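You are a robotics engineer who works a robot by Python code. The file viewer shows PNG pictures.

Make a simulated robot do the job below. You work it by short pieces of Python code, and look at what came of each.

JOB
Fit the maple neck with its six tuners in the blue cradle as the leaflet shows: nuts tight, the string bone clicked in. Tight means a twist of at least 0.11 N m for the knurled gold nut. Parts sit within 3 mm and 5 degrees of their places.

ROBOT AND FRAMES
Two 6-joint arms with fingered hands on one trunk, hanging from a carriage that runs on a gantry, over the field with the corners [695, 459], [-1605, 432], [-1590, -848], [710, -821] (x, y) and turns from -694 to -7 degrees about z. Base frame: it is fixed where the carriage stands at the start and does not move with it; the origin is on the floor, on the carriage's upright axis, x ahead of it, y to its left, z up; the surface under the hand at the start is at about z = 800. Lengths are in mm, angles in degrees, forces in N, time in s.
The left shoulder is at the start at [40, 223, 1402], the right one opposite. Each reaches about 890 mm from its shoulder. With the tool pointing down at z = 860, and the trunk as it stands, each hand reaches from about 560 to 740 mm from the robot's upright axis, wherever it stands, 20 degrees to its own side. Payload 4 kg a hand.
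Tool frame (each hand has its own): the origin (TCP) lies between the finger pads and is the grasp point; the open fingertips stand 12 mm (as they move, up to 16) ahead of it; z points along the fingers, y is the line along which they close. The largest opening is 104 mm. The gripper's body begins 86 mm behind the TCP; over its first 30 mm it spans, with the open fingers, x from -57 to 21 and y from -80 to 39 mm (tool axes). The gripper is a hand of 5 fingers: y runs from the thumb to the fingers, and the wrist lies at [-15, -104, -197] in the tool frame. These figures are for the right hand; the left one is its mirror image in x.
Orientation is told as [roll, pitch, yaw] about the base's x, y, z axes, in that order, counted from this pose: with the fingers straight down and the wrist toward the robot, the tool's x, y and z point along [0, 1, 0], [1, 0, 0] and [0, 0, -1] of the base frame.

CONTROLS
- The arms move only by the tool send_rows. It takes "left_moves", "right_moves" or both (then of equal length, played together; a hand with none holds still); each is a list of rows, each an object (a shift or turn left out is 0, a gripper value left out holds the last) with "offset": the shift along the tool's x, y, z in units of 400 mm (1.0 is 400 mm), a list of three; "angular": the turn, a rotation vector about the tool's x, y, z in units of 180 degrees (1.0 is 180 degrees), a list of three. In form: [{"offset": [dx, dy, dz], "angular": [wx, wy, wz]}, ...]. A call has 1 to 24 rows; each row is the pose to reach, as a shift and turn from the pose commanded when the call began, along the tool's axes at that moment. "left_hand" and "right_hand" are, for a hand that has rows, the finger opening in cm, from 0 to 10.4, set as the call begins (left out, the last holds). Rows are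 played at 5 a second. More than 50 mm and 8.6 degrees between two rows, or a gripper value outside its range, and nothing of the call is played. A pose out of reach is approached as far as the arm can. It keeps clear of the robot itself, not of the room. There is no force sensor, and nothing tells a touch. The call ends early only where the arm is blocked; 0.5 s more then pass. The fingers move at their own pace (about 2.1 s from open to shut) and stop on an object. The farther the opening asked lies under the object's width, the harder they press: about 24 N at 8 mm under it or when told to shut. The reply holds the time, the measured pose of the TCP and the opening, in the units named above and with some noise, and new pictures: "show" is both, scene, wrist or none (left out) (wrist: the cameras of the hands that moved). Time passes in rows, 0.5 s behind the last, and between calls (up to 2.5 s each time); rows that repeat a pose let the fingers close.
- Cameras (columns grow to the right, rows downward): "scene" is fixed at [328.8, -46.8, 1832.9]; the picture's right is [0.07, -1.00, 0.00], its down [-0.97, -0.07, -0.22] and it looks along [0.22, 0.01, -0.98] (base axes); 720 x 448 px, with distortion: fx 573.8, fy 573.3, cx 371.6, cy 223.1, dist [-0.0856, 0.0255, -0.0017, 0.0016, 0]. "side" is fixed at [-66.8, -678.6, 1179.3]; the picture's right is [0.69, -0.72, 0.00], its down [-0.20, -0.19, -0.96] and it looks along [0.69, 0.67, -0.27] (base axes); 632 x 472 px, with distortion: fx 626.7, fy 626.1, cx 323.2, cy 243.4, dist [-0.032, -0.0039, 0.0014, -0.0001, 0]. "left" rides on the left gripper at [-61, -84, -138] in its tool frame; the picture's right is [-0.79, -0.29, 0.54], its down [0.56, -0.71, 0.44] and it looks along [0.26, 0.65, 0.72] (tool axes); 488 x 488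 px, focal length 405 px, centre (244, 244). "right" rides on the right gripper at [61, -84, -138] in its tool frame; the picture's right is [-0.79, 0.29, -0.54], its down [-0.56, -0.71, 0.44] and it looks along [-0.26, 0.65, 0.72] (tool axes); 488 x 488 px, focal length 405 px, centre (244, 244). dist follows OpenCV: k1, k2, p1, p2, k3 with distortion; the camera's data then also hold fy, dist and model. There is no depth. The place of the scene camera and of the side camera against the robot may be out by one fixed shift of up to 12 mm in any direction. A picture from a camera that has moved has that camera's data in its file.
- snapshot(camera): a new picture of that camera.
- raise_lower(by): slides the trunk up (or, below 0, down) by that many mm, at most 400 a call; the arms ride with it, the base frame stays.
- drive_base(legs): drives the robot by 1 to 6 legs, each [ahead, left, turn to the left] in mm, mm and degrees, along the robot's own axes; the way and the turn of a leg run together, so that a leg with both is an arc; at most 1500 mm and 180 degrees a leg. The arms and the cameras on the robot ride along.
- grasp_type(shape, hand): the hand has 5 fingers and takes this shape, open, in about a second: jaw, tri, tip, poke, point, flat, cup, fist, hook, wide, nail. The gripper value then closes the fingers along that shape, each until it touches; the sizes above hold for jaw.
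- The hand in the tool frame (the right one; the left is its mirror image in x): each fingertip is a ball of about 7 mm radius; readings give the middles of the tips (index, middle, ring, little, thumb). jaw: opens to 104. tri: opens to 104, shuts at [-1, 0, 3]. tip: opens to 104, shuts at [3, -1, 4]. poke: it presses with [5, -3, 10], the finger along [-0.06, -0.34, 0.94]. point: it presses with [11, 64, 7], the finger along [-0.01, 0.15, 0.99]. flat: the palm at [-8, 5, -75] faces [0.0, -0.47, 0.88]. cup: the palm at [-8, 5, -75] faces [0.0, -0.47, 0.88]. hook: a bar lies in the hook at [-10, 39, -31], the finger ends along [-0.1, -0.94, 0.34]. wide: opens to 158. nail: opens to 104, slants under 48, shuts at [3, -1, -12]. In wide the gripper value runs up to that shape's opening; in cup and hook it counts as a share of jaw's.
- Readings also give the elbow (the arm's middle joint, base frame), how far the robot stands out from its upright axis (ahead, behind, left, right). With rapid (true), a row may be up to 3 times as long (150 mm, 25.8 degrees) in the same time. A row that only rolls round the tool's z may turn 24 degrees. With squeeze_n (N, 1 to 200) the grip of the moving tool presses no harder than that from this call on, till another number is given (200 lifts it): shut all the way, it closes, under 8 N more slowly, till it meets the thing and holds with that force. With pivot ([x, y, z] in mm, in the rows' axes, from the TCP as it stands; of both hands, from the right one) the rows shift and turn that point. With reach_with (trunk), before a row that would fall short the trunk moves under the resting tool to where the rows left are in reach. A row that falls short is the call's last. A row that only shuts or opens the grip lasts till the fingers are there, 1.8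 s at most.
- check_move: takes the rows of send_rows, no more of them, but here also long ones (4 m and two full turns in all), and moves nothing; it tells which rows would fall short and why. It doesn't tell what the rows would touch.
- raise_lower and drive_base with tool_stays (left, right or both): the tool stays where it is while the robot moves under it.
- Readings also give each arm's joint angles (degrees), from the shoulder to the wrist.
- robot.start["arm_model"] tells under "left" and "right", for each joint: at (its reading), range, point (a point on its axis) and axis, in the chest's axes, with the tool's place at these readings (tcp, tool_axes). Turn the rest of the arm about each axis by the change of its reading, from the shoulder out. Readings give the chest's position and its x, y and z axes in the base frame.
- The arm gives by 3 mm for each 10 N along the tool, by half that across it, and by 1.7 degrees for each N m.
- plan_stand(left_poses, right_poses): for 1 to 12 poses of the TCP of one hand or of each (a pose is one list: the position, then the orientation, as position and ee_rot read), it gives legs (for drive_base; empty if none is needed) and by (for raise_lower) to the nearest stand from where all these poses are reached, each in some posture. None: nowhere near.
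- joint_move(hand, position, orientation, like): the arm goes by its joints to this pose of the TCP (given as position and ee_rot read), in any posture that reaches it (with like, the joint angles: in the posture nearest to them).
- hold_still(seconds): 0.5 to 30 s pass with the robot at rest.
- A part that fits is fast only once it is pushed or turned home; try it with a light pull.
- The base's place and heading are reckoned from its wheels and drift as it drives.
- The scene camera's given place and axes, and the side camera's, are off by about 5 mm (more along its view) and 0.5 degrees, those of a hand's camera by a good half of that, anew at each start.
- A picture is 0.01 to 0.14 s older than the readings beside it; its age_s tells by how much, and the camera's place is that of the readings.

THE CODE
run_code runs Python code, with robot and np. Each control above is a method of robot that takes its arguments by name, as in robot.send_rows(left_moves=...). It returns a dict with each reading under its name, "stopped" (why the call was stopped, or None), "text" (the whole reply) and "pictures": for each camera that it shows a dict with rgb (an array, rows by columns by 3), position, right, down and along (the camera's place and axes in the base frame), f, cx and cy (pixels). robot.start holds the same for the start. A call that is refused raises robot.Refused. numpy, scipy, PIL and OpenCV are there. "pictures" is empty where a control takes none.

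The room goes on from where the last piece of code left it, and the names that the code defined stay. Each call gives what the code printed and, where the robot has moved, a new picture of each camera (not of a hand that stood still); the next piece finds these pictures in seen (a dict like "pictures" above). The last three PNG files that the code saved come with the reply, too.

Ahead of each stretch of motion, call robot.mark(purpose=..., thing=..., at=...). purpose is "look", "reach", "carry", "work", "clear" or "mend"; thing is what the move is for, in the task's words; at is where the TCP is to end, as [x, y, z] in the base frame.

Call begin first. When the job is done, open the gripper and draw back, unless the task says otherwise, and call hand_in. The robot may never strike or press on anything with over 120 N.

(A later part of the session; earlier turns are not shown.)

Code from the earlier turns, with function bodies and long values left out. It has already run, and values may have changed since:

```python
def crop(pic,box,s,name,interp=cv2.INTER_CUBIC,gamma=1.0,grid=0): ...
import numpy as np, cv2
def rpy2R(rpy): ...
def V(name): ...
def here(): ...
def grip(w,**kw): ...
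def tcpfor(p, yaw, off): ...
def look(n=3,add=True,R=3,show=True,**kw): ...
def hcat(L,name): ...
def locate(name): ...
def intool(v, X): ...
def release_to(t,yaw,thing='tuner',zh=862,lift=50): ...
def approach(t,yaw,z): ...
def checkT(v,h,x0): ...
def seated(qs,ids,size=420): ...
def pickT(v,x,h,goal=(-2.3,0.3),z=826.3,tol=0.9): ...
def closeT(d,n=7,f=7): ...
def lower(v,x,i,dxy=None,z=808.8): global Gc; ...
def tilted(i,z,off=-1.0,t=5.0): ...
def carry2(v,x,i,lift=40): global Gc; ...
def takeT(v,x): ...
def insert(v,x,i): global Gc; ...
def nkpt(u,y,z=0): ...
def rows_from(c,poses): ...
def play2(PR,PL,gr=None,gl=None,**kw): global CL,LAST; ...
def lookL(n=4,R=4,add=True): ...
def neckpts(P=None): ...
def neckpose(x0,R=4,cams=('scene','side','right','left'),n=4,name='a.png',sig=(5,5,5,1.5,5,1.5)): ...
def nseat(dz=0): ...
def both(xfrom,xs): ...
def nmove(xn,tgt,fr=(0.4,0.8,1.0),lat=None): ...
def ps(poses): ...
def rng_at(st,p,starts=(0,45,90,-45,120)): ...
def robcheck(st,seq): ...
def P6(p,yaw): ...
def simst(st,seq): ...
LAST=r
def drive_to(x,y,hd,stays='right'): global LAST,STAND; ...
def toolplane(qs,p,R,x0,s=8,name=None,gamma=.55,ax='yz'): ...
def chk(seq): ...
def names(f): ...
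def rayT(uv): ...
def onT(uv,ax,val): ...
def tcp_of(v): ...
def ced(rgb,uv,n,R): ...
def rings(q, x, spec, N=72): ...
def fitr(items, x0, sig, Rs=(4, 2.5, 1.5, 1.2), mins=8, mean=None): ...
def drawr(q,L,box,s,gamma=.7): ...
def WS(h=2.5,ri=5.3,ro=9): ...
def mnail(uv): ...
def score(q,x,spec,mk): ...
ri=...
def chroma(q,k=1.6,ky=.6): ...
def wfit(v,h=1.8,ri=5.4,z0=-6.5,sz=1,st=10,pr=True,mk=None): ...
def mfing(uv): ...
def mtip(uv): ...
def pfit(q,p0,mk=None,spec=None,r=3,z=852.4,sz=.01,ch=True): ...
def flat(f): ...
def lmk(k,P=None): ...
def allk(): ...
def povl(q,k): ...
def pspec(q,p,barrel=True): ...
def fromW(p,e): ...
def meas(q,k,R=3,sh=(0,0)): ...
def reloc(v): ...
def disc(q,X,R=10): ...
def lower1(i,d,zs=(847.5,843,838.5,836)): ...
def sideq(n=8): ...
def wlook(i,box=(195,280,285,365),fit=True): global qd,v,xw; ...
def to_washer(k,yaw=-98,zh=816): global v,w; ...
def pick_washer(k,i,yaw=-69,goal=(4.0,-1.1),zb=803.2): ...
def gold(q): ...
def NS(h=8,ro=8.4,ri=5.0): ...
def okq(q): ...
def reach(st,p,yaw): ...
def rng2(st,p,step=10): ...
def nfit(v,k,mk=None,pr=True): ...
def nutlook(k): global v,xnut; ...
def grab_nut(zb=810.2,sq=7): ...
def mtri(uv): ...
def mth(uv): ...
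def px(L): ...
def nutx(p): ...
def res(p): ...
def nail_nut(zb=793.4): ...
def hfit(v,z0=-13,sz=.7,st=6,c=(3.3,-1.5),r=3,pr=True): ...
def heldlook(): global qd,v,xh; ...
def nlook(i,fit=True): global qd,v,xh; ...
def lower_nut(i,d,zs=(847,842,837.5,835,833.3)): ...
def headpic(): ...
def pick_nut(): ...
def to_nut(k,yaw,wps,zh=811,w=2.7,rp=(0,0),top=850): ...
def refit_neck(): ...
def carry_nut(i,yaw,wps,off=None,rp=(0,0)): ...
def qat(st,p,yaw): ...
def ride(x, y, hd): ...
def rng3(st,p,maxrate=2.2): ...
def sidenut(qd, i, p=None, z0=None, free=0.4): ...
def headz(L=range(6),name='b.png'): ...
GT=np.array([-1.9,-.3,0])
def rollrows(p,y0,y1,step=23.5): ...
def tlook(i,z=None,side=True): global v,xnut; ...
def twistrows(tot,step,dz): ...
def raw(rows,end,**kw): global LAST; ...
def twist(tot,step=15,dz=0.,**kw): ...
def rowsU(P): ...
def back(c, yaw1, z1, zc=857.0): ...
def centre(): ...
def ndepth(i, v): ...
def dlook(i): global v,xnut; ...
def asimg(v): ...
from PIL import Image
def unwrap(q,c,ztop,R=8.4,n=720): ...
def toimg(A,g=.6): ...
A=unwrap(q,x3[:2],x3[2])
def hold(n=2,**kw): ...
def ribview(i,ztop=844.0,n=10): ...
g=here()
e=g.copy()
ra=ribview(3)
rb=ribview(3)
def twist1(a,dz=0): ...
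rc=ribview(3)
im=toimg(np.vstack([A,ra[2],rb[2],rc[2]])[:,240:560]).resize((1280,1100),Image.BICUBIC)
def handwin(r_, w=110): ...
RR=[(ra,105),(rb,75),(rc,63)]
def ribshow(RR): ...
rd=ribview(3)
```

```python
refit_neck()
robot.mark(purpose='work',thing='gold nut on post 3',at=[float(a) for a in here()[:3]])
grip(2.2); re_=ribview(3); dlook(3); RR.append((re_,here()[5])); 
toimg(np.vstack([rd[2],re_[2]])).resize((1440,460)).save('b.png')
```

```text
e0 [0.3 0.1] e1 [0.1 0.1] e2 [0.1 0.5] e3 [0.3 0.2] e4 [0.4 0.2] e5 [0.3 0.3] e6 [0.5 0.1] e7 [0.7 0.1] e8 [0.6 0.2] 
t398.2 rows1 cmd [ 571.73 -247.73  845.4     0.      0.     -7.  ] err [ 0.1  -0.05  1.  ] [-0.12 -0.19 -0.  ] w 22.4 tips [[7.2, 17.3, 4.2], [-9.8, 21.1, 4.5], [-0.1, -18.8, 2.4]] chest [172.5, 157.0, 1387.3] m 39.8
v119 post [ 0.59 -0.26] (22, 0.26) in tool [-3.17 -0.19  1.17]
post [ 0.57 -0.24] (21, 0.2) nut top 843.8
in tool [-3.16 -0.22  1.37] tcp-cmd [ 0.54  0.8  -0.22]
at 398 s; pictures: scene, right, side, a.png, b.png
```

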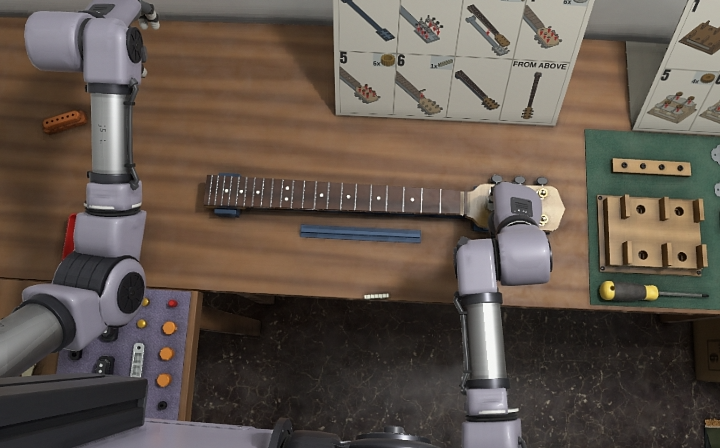

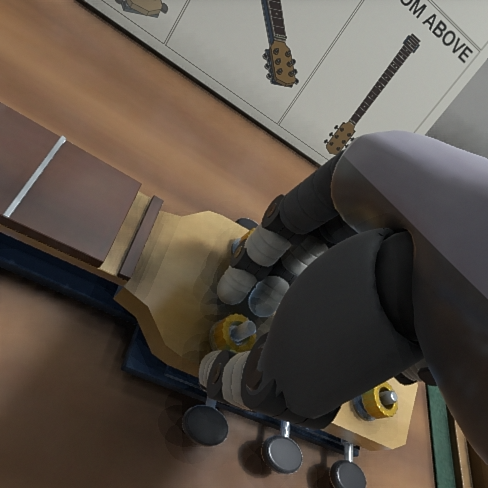

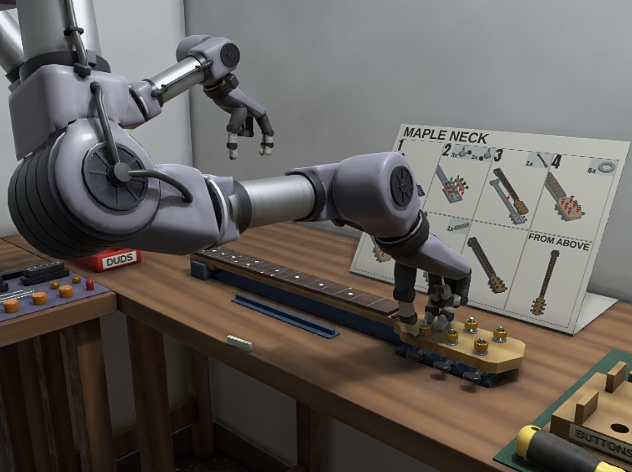

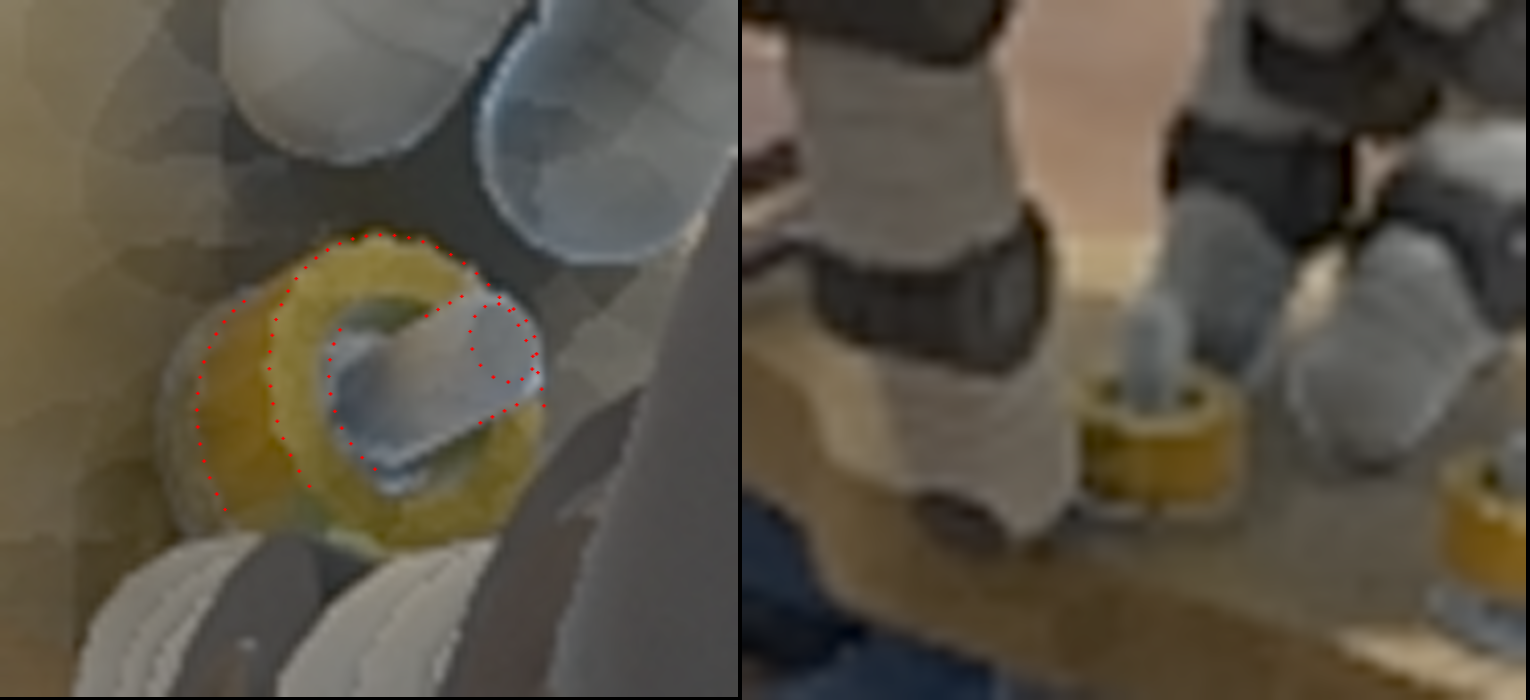

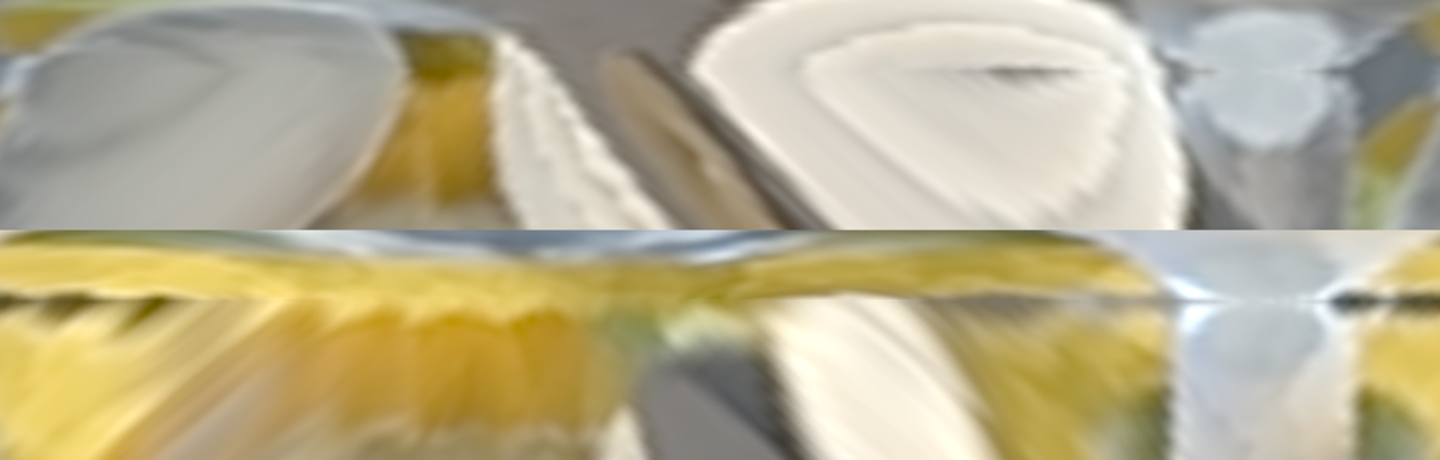

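```python
robot.mark(purpose='work',thing='gold nut on post 3',at=[571.5,-248.7,845.4])
g=here(); e=g.copy(); e[:3]+=rpy2R(g[3:])@np.array([-1.2,0,0]); raw(rowsU([e]),e,right_hand=0,squeeze_n=24)
twist(30,11,0.); rf=ribview(3,843.7); grip(2.2); rg=ribview(3,843.7); A0=unwrap(V(re_[0]),re_[1][:2],843.7)
toimg(np.vstack([np.roll(a,120,axis=1)[:,:480] for a in (A0,rf[2],rg[2])])).resize((1440,900),Image.BICUBIC).save('a.png')
hcat([crop(V(r_[0]),(180,285,280,380),5,None,gamma=.6) for r_ in (re_,rf,rg)],'b.png')
```

```text
t398.9 yaw -7 z 845.4 err [ 0.3 -0.4  1.2] [ 0.  -0.3  0. ] w 12.1 tips [[7.1, 13.6, 4.1], [-10.5, 14.5, 4.6], [-0.1, -16.3, 2.9]]
t400.3 yaw -37 z 845.4 err [2.  2.  2.2] [ 0.4  0.  -0.1] w 3.9 tips [[5.2, 0.8, 1.7], [-9.8, 8.6, 4.7], [2.7, -6.5, -0.1]]
v121 post [0.34 0.56] (11, 0.42) in tool [-4.89 -1.36  2.42]
t401.4 rows1 cmd [ 572.44 -249.44  845.4     0.      0.    -37.  ] err [ 1.58 -0.45  0.6 ] [ 0.18 -0.26 -0.1 ] w 23.9 tips [[7.5, 19.5, 4.3], [-9.9, 17.5, 4.3], [-0.7, -20.8, 2.6]] chest [171.5, 156.3, 1387.8] m 37.1
v122 post [-0.33 -1.17] (21, 0.18) in tool [-3.88 -1.29  2.36]
at 401 s; pictures: scene, right, side, a.png, b.png
```

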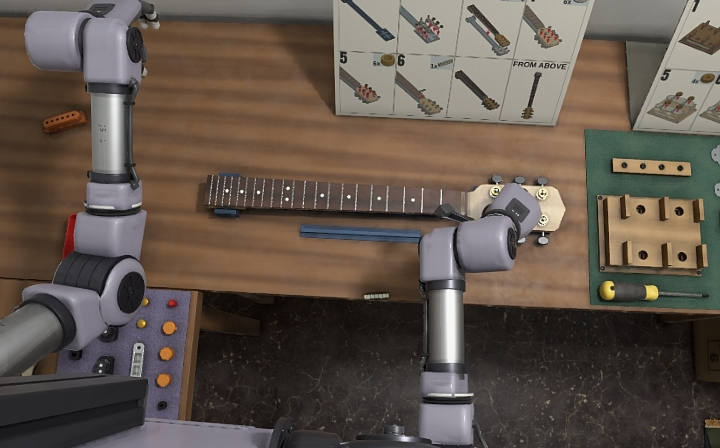

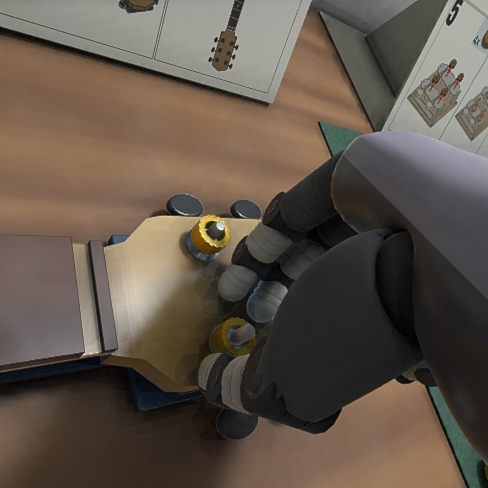

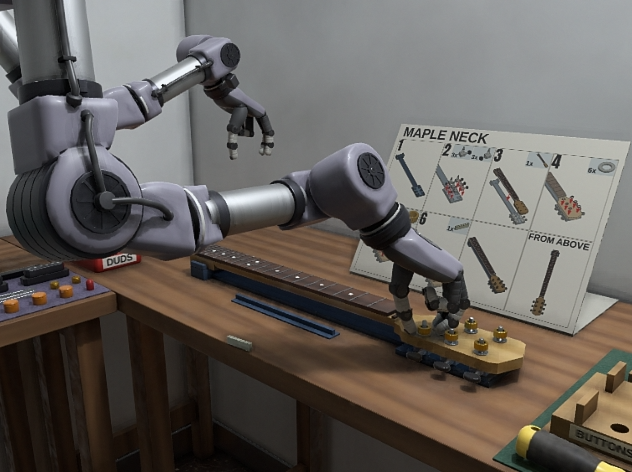

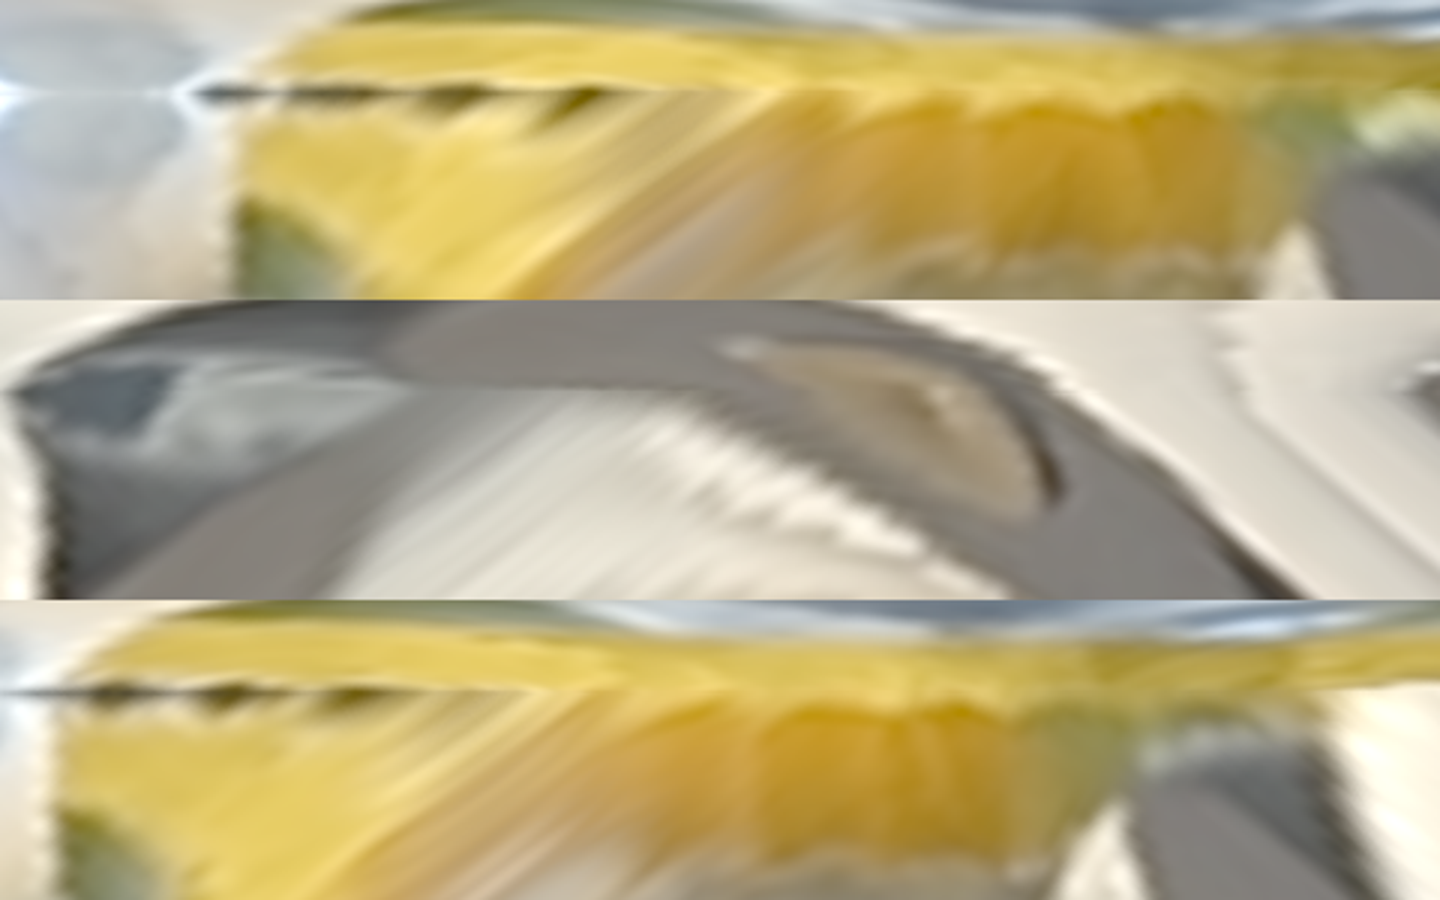

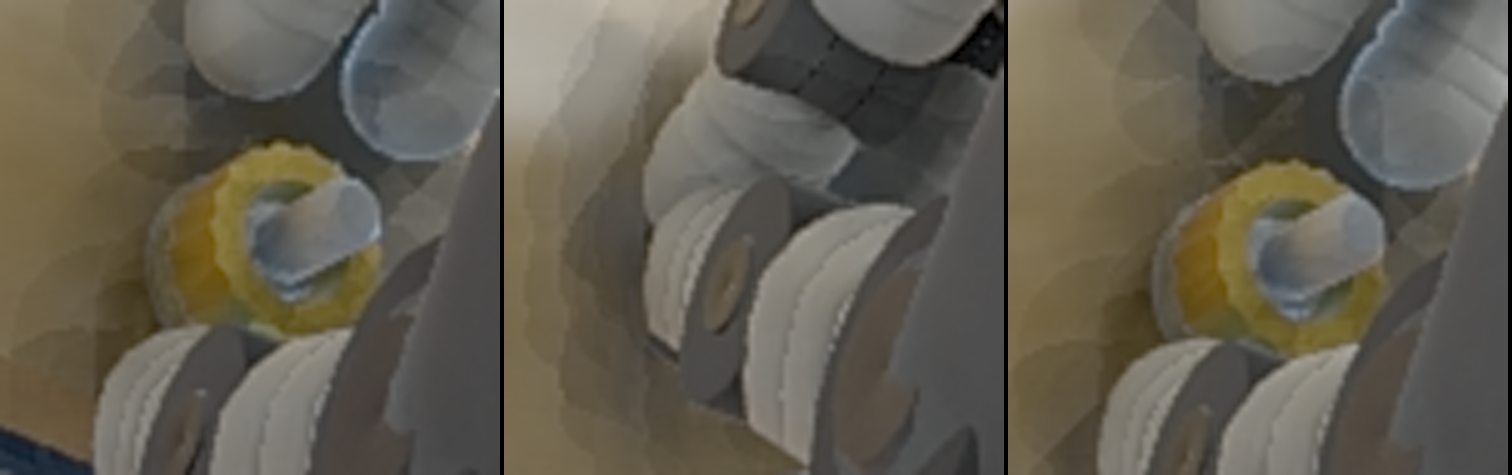

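```python
am=robot.start['arm_model']['right']; print(am)
print(LAST['right_joint angles'] if 'right_joint angles' in LAST else LAST.keys())
s=robot.snapshot(camera='right'); print(s.keys()); print(s['text'][:600])
```

```text
{'at': [-50.36, 139.77, 0.0, 127.32, 2.94, -35.33, 137.41], 'range': [[-66.0, 170.0], [-23.0, 147.0], [0.0, 0.0], [2.0, 144.0], [-164.0, 164.0], [-115.0, 115.0], [-172.0, 172.0]], 'point': [[40.0, -152.3, 0.0], [40.0, -223.0, 0.0], [100.7, -289.7, 50.3], [261.6, -445.2, 144.3], [302.4, -422.1, 52.2], [367.9, -293.8, -113.0], [401.0, -293.8, -156.9]], 'axis': [[0.0, -1.0, 0.0], [-0.6379, 0.0, 0.7701], [0.0, 0.0, 0.0], [0.4973, 0.7635, 0.412], [0.151, 0.3915, -0.9077], [0.5405, 0.7361, 0.4074], [0.6018, 0.0001, -0.7987]], 'slides': [False, False, False, False, False, False, False], 'tcp': [472.4, -278.8, -310.2], 'tool_axes': [[-0.0001, 1.0, 0.0001], [1.0, 0.0001, 0.0], [0.0, 0.0001, -1.0]]}
[-12.3, 13.9, 0.0, 100.8, -12.5, -60.6, 47.2]
dict_keys(['stopped', 'text', 'taken', 'pictures'])
taken
at 401 s; pictures: none, as the robot has not moved
```

```python
GT=np.array([-1.3,-0.3,0.])
def short_back(c,yaw1,z1,lift=2.5):
    g=here(); p1=tcpfor(np.r_[c[:2],0],yaw1,GT)[:2]; n=max(2,int(np.ceil(abs(yaw1-g[5])/8.2)))
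    P=[np.r_[g[:2]+(p1-g[:2])*k/n,(g[2]+lift if k<n else z1+1),0,0,g[5]+(yaw1-g[5])*k/n] for k in range(1,n+1)]+[np.r_[p1,z1,0,0,yaw1]]
    return raw(rowsU(P),P[-1])
robot.mark(purpose='work',thing='gold nut on post 3',at=[571.0,-249.4,844.6])
g=here(); c=g[:3]+rpy2R(g[3:])@np.array([-3.3,.24,0]); short_back(c,-5,844.6); rh=ribview(3,843.7)
toimg(np.vstack([np.roll(a,120,axis=1)[:,:480] for a in (A0,rg[2],rh[2])])).resize((1440,900),Image.BICUBIC).save('a.png')
```

```text
t402.7 yaw -5 z 844.6 err [ 1.9 -0.9  1.1] [ 0.1 -0.1  0.3] w 22.7 tips [[6.7, 16.8, 3.8], [-9.9, 17.5, 4.3], [-0.3, -19.4, 2.6]]
v123 post [-1.54 -1.5 ] (23, 0.2) in tool [ 0.11 -2.58  0.9 ]
at 403 s; pictures: scene, right, side, a.png
```

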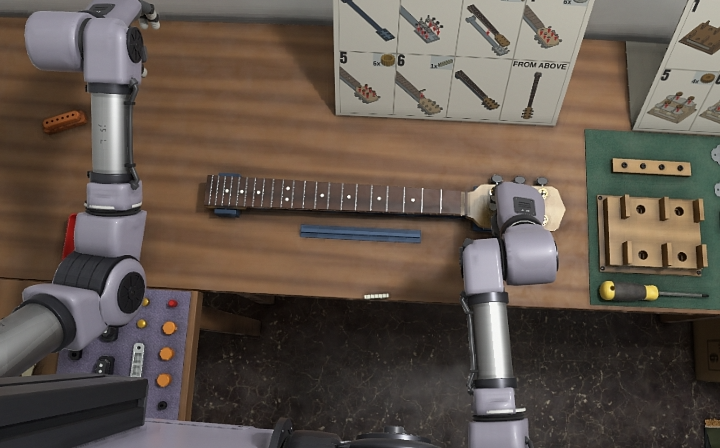

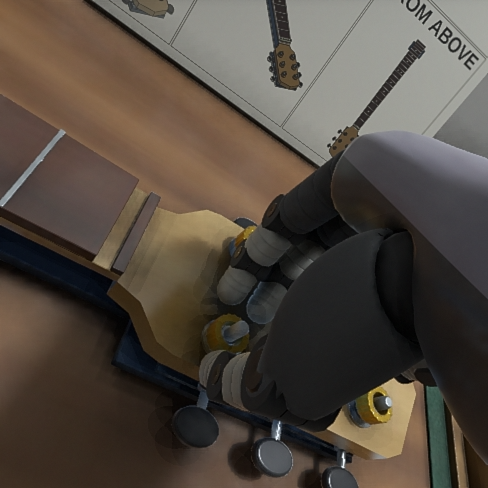

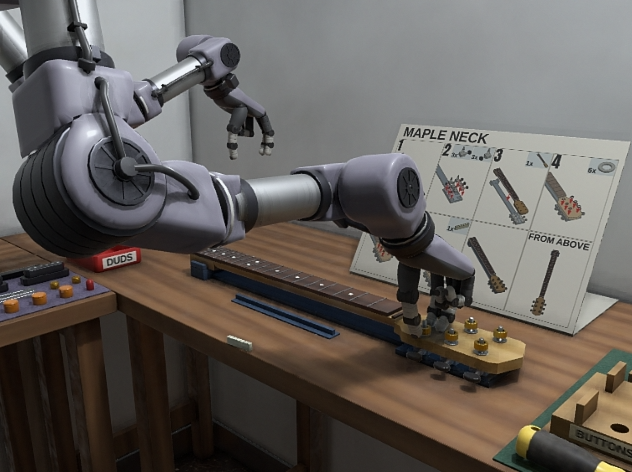

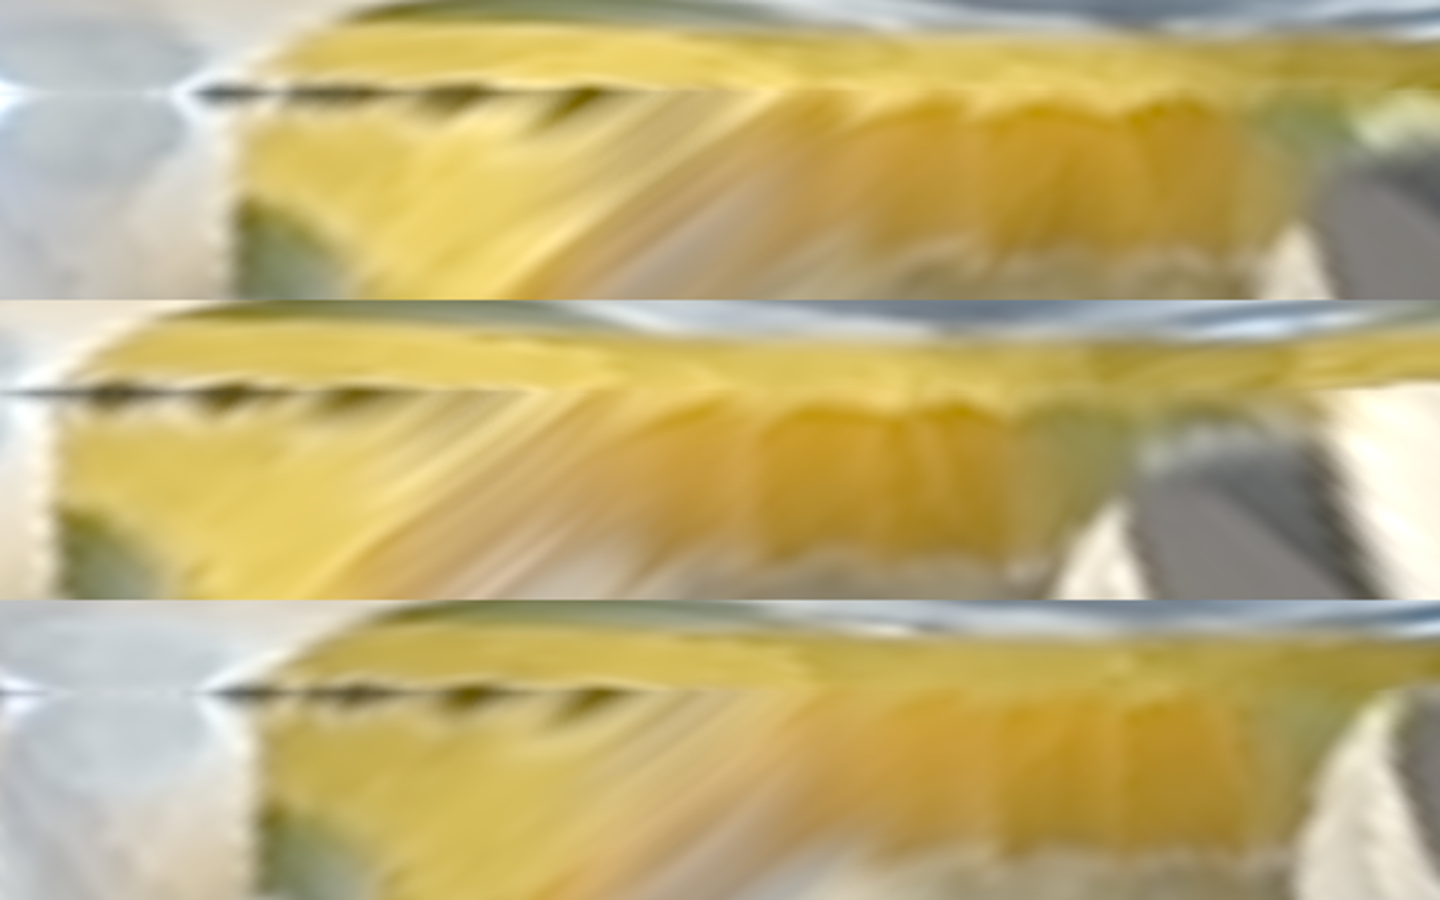

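```python
grip(0,squeeze_n=24); print(LAST['right_joint angles']); ri=ribview(3,843.7); twist1(35); print(LAST['right_joint angles']); rj=ribview(3,843.7); grip(2.2); print(LAST['right_joint angles']); rk=ribview(3,843.7)
toimg(np.vstack([np.roll(a[2],120,axis=1)[:,:480] for a in (rh,rk)])).resize((1440,600),Image.BICUBIC).save('a.png')
hcat([crop(V(r_[0]),(180,285,280,380),5,None,gamma=.6) for r_ in (ri,rj,rk)],'b.png')
```

```text
t404.6 rows1 cmd [ 571.06 -250.95  844.6     0.      0.     -5.  ] err [3.17 0.76 0.4 ] [ 0.16 -0.42  0.1 ] w 4.3 tips [[6.0, 8.4, 3.5], [-10.8, 5.3, 3.9], [-0.2, -16.4, 3.1]] chest [171.6, 156.4, 1387.8] m 40.2
[-16.2, 25.5, 0.0, 103.7, 16.1, -49.7, 14.2]
v124 post [ 0.65 -0.68] (19, 0.15) in tool [-0.07 -2.67  1.02]
t406.1 yaw -40 z 844.6 err [-0.6  2.1  4.6] [0.2 0.7 0.4] w 0.0 tips [[5.7, 6.6, 5.1], [-9.6, 3.8, 6.3], [-2.7, -4.6, -1.5]]
[-12.0, 13.7, 0.0, 101.3, -13.1, -63.0, 49.1]
v125 post [-1.32 -2.09] (9, 0.38) in tool [-3.9   1.85  5.23]
clock: 407.4
left_position: [785.2, 349.0, 996.0]
left_ee_rot: [-0.1, -0.1, 0.8]
left_gripper_width: 70.2
left_shape: tri
left_fingertips: [[-8.8, 42.0, 4.1], [10.3, 41.5, 2.8], [25.5, -7.4, -55.8], [42.0, -9.8, -62.6], [0.5, -43.8, 3.4]]
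left_joint angles: [25.4, -11.6, 0.0, 88.1, -12.2, -76.6, 1.1]
left_elbow: [382.8, 308.6, 1094.2]
right_position: [577.3, -255.5, 853.3]
right_ee_rot: [-0.1, -0.2, -39.5]
right_gripper_width: 21.4
right_shape: tri
right_fingertips: [[7.0, 17.7, 4.3], [-10.1, 16.8, 4.6], [-26.3, -7.4, -55.8], [-42.0, -9.8, -62.4], [0.9, -14.8, 1.6]]
right_joint angles: [-11.6, 13.8, 0.0, 101.0, -13.6, -62.8, 49.0]
right_elbow: [176.3, -148.0, 1054.7]
right joints allow a turn about the tool's z of: [100.0, -160.0]
trunk travel left (down, up): [-561.0, 239.0]
robot x, y, heading: [172.4, 154.6, -0.1]
stands out: [684.0, 94.0, 287.0, 474.0]
chest position: [171.3, 154.1, 1387.4]
chest axes: [[1.0, 0.0012, 0.0012], [-0.0012, 1.0, -0.0018], [-0.0012, 0.0018, 1.0]]
Traceback (most recent call last):
  File "code204", line 1, in <module>
    grip(0,squeeze_n=24); print(LAST['right_joint angles']); ri=ribview(3,843.7); twist1(35); print(LAST['right_joint angles']); rj=ribview(3,843.7); grip(2.2); print(LAST['right_joint angles']); rk=ribview(3,843.7)
                                                                                                                                                      ~~~~^^^^^
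RuntimeError: stopped or short
at 408 s; pictures: scene, right, side
```

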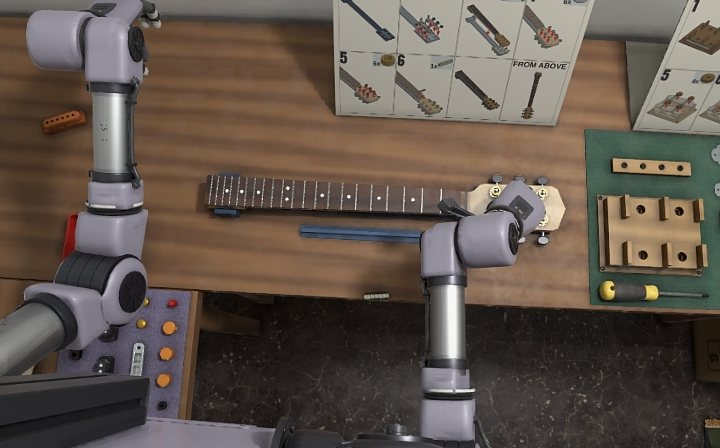

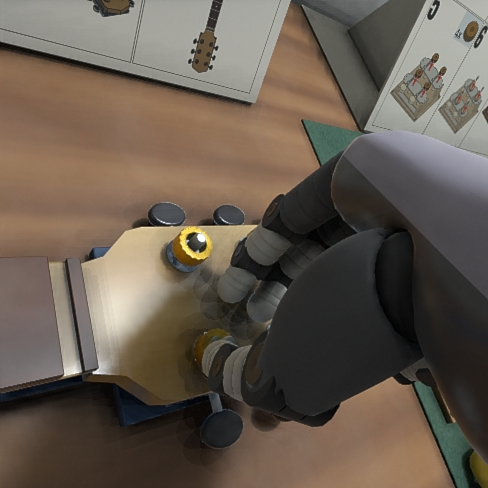

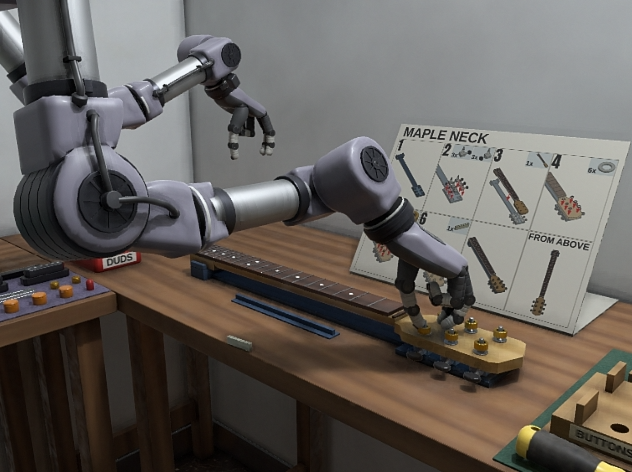

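```python
robot.mark(purpose='clear',thing='gold nut on post 3',at=[572,-250,859])
g=here(); print(g); P=[np.r_[g[:2]+[2,-2],853,g[3:]],np.r_[g[:2]+[1,-1],859,g[3:]]]; raw(rowsU(P),P[-1]); rk=ribview(3,843.7); refit_neck()
toimg(np.vstack([np.roll(a[2],120,axis=1)[:,:480] for a in (rh,rk)])).resize((1440,600),Image.BICUBIC).save('a.png')
hcat([crop(V(r_[0]),(170,285,280,390),4.5,None,gamma=.6) for r_ in (ri,rj,rk)],'b.png')
```

```text
[ 571.71 -251.41  844.6     0.      0.    -40.  ]
t408.4 yaw -40 z 859.0 err [ 0.6  0.2 -1. ] [-0.1  0.2  0.1] w 22.6 tips [[7.0, 17.7, 4.3], [-10.1, 16.8, 4.6], [-0.3, -20.0, 3.0]]
v126 post [ 0.23 -0.23] (22, 0.21) in tool [ 0.04 -1.79 13.74]
e0 [-0.1 -0.1] e1 [-0.3 -0.2] e2 [-0.4 -0.2] e3 [-0.3 -0.1] e4 [-0.2 -0. ] e5 [-0.3  0.1] e6 [-0.1 -0.2] e7 [-0.2 -0. ] e8 [-0.1 -0.1]
at 408 s; pictures: scene, right, side, a.png, b.png
```

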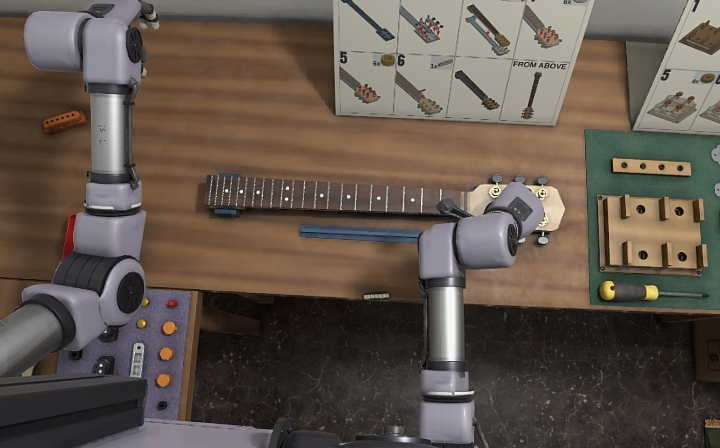

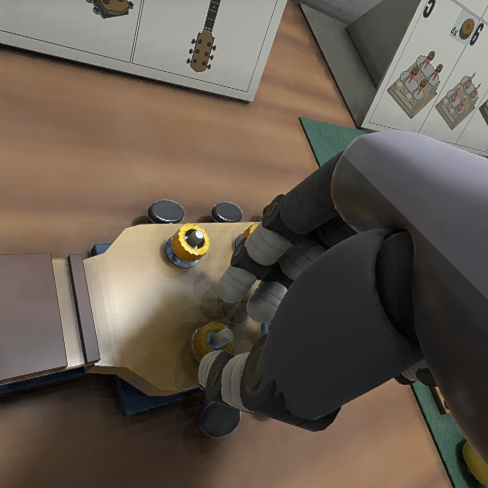

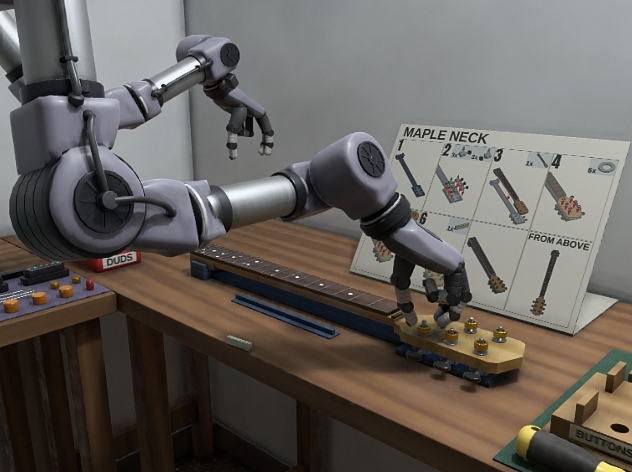

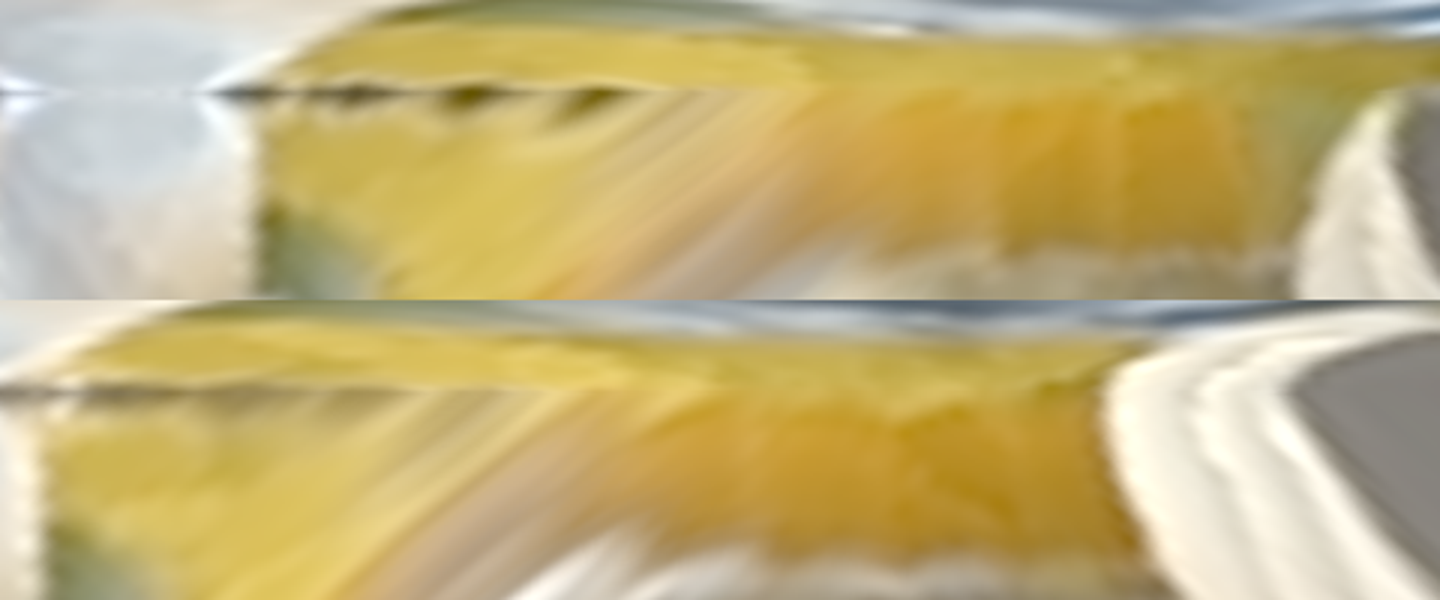

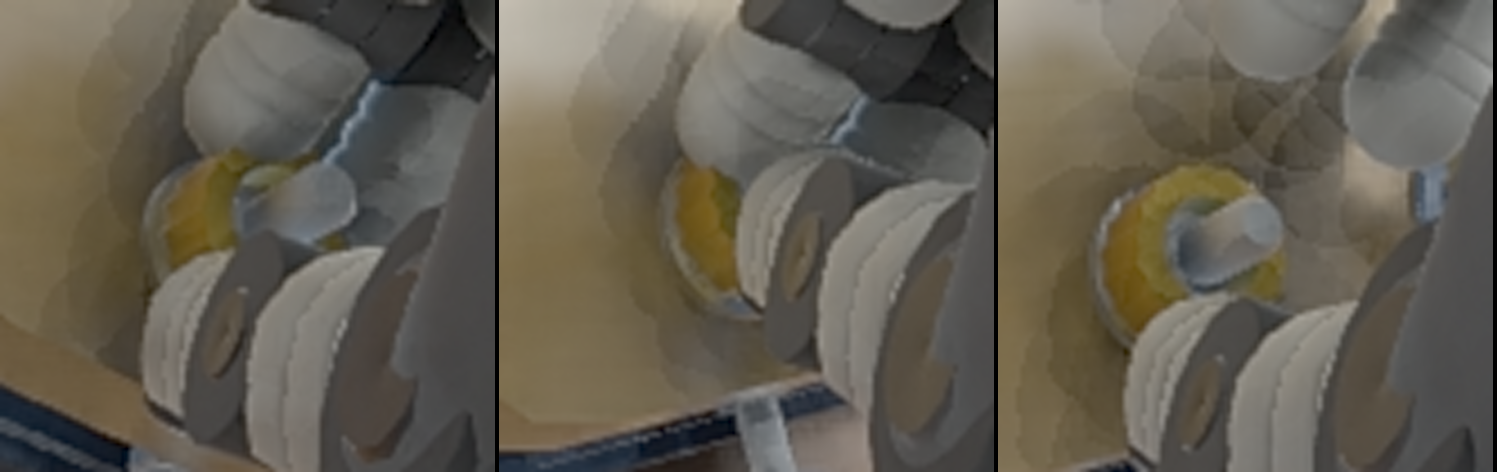

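```python
GT=np.array([-1.7,-0.3,0.])
def goto_nut(c,yaw1,z1,zc=859.,step=23.5):
    # from a hover: roll on the spot's way, then sink round the nut
    g=here(); p1=tcpfor(np.r_[c[:2],0],yaw1,GT)[:2]; sg=np.sign(yaw1-g[5]); P=[np.r_[(g[:2]+c[:2])/2,zc,0,0,g[5]+sg*8]]; pm=P[0][:2]
    n=int(np.ceil(abs(yaw1-sg*11-P[-1][5])/step)); P+=[np.r_[pm,zc,0,0,y] for y in np.linspace(P[-1][5],yaw1-sg*11,n+1)[1:]]
    P+=[np.r_[p1,zc-2,0,0,yaw1-sg*3],np.r_[p1,(zc+z1)/2-2,0,0,yaw1],np.r_[p1,z1,0,0,yaw1]]
    return raw(rowsU(P),P[-1])
robot.mark(purpose='work',thing='gold nut on post 3',at=[570.5,-249.5,846.0])
goto_nut(np.array([571.6,-250.4]),55,846.0); rl=ribview(3,843.7)
toimg(np.vstack([np.roll(a[2],-20,axis=1)[:,:600] for a in (rh,rk,rl)])).resize((1500,750),Image.BICUBIC).save('a.png')
```

```text
t410.3 yaw 55 z 846.0 err [1.4 0.1 0.1] [ 0.1  0.2 -0.1] w 21.9 tips [[7.0, 17.7, 4.3], [-10.1, 16.8, 4.6], [-0.3, -20.0, 3.0]]
v127 post [1.14 0.78] (22, 0.21) in tool [-1.4  -1.08  1.93]
at 410 s; pictures: scene, right, side, a.png
```

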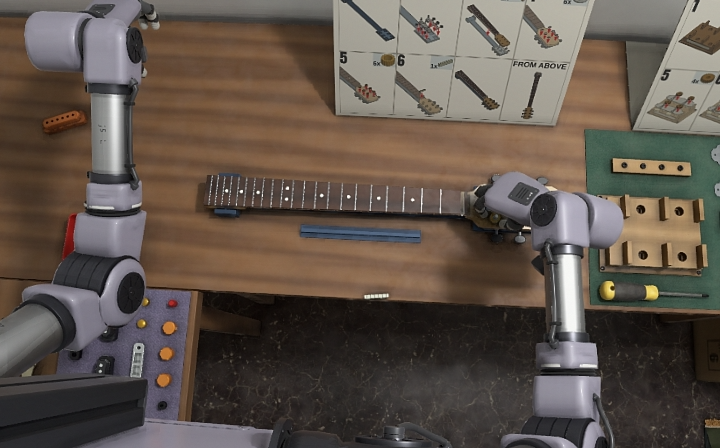

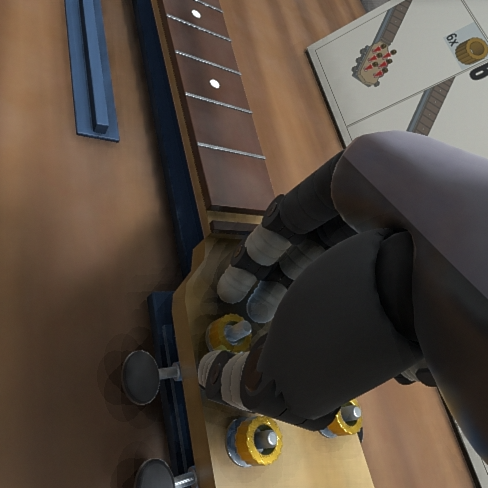

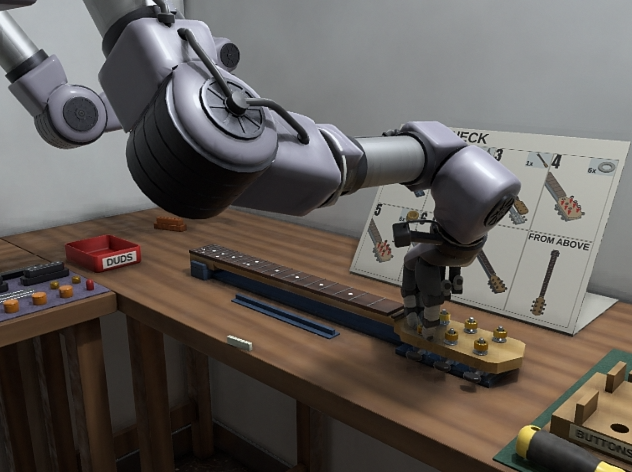

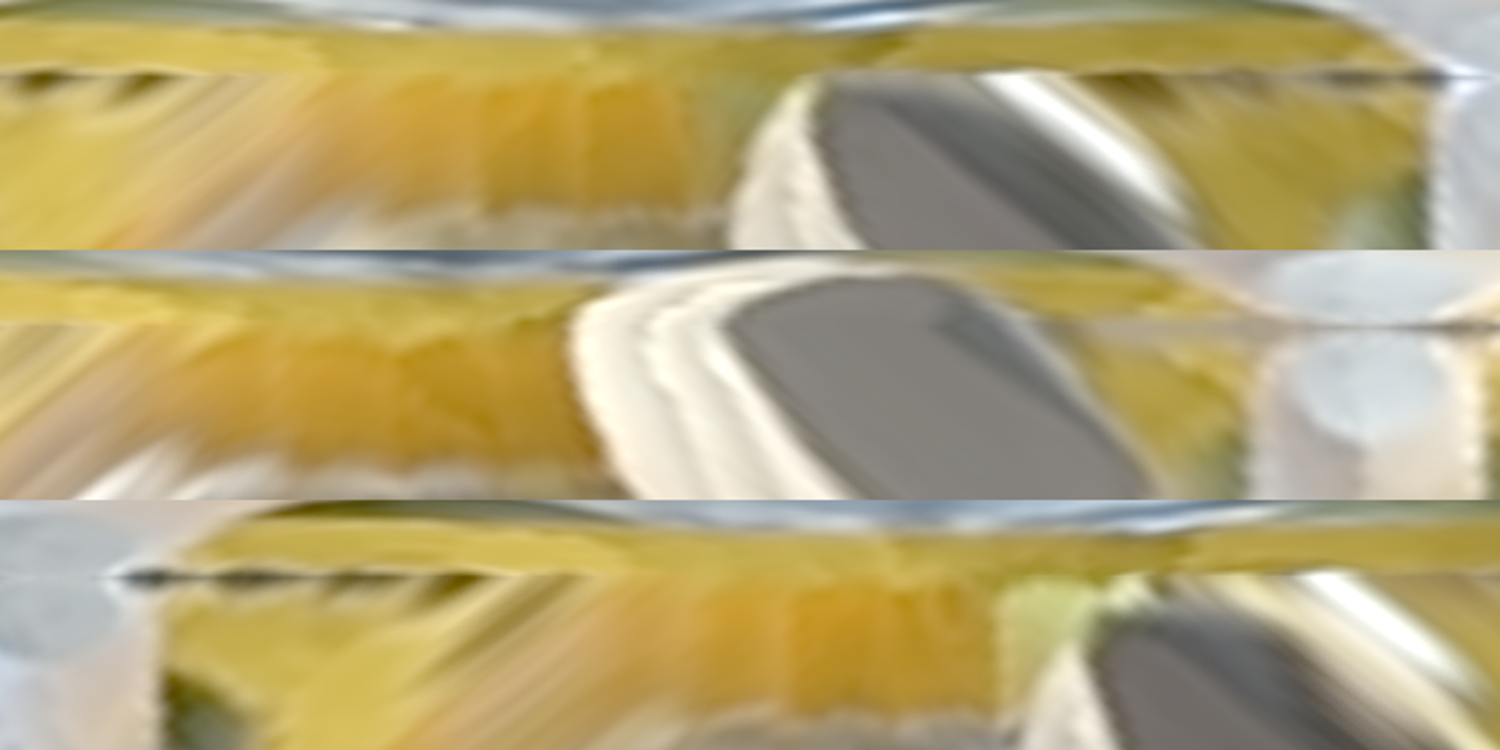

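```python
def ribphase(r_,yaw):
    # far rim (dark gaps between the ribs) and near wall's foot; degrees modulo 20
    U=r_[2]; th=np.arange(720)/2; out=[]
    gd=(U[...,0]+U[...,1])/2-U[...,2]
    for rows,c0,hw in (((32,37),yaw+62,42),((36,42),yaw+118,32),((94,101),yaw+118,32)):
        s=gd[rows[0]:rows[1]].mean(0); d=(th-c0+180)%360-180; w=np.where(abs(d)<hw,np.cos(np.pi/2*d/hw)**2,0)
        B=np.c_[np.ones(720),d/hw,(d/hw)**2,np.cos(np.radians(18*th)),np.sin(np.radians(18*th))]; k=np.linalg.lstsq(B*np.sqrt(w)[:,None],s*np.sqrt(w),rcond=None)[0]
        out.append((round(float(np.degrees(np.arctan2(k[4],k[3]))/18%20),1),round(float(np.hypot(k[3],k[4])),1)))
    return out
for r_,y in ((rg,-37),(rh,-5),(rk,-40),(rl,55)): print(r_[0],ribphase(r_,y))
def twistp(a,dz,step=12):
    g=here(); c=g[:3]+rpy2R(g[3:])@GT; end=np.r_[tcpfor(c,g[5]-a,GT)-[0,0,dz],g[3:5],g[5]-a]
    n=int(np.ceil((a-8)/step)); Aa=np.r_[8,np.linspace(8,a,n+1)[1:]]
    return raw([{'offset':[0,0,float(dz*min(1,(k+1)/2))/400],'angular':[0,0,float(x/180)]} for k,x in enumerate(Aa)],end,pivot=[float(GT[0]),float(GT[1]),0])
grip(0,squeeze_n=24); rm=ribview(3,843.7); twistp(55,3.0); rn=ribview(3,843.7)
hcat([crop(V(r_[0]),(170,285,280,390),4.5,None,gamma=.6) for r_ in (rl,rm,rn)],'a.png'); headpic()
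```

```text
v122 [(13.1, 2.3), (3.9, 0.7), (8.5, 2.1)]
v123 [(11.1, 2.2), (16.9, 0.8), (7.1, 1.8)]
v126 [(13.1, 2.2), (17.5, 0.2), (11.3, 2.4)]
v127 [(13.4, 2.5), (1.6, 0.4), (9.9, 2.7)]
t411.0 rows1 cmd [ 570.38 -249.18  846.      0.      0.     55.  ] err [-0.55  0.5   0.3 ] [-0.19  0.25 -0.  ] w 6.4 tips [[6.0, 11.2, 5.4], [-9.8, 11.1, 3.4], [0.5, -16.2, 4.4]] chest [171.2, 155.1, 1387.6] m 49.0
v128 post [1.07 0.2 ] (17, 0.12) in tool [-1.39  0.02  2.97]
t412.7 yaw 0 z 843.0 err [-3.2  0.6  3.2] [0.2 0.7 0.3] w 2.5 tips [[6.3, 7.2, 4.5], [-10.4, 6.1, 3.1], [1.5, -6.1, 1.0]]
v129 post [ 2.34 -0.62] (17, 0.23) in tool [0.25 5.23 4.19]
at 413 s; pictures: scene, right, side, a.png, b.png
```

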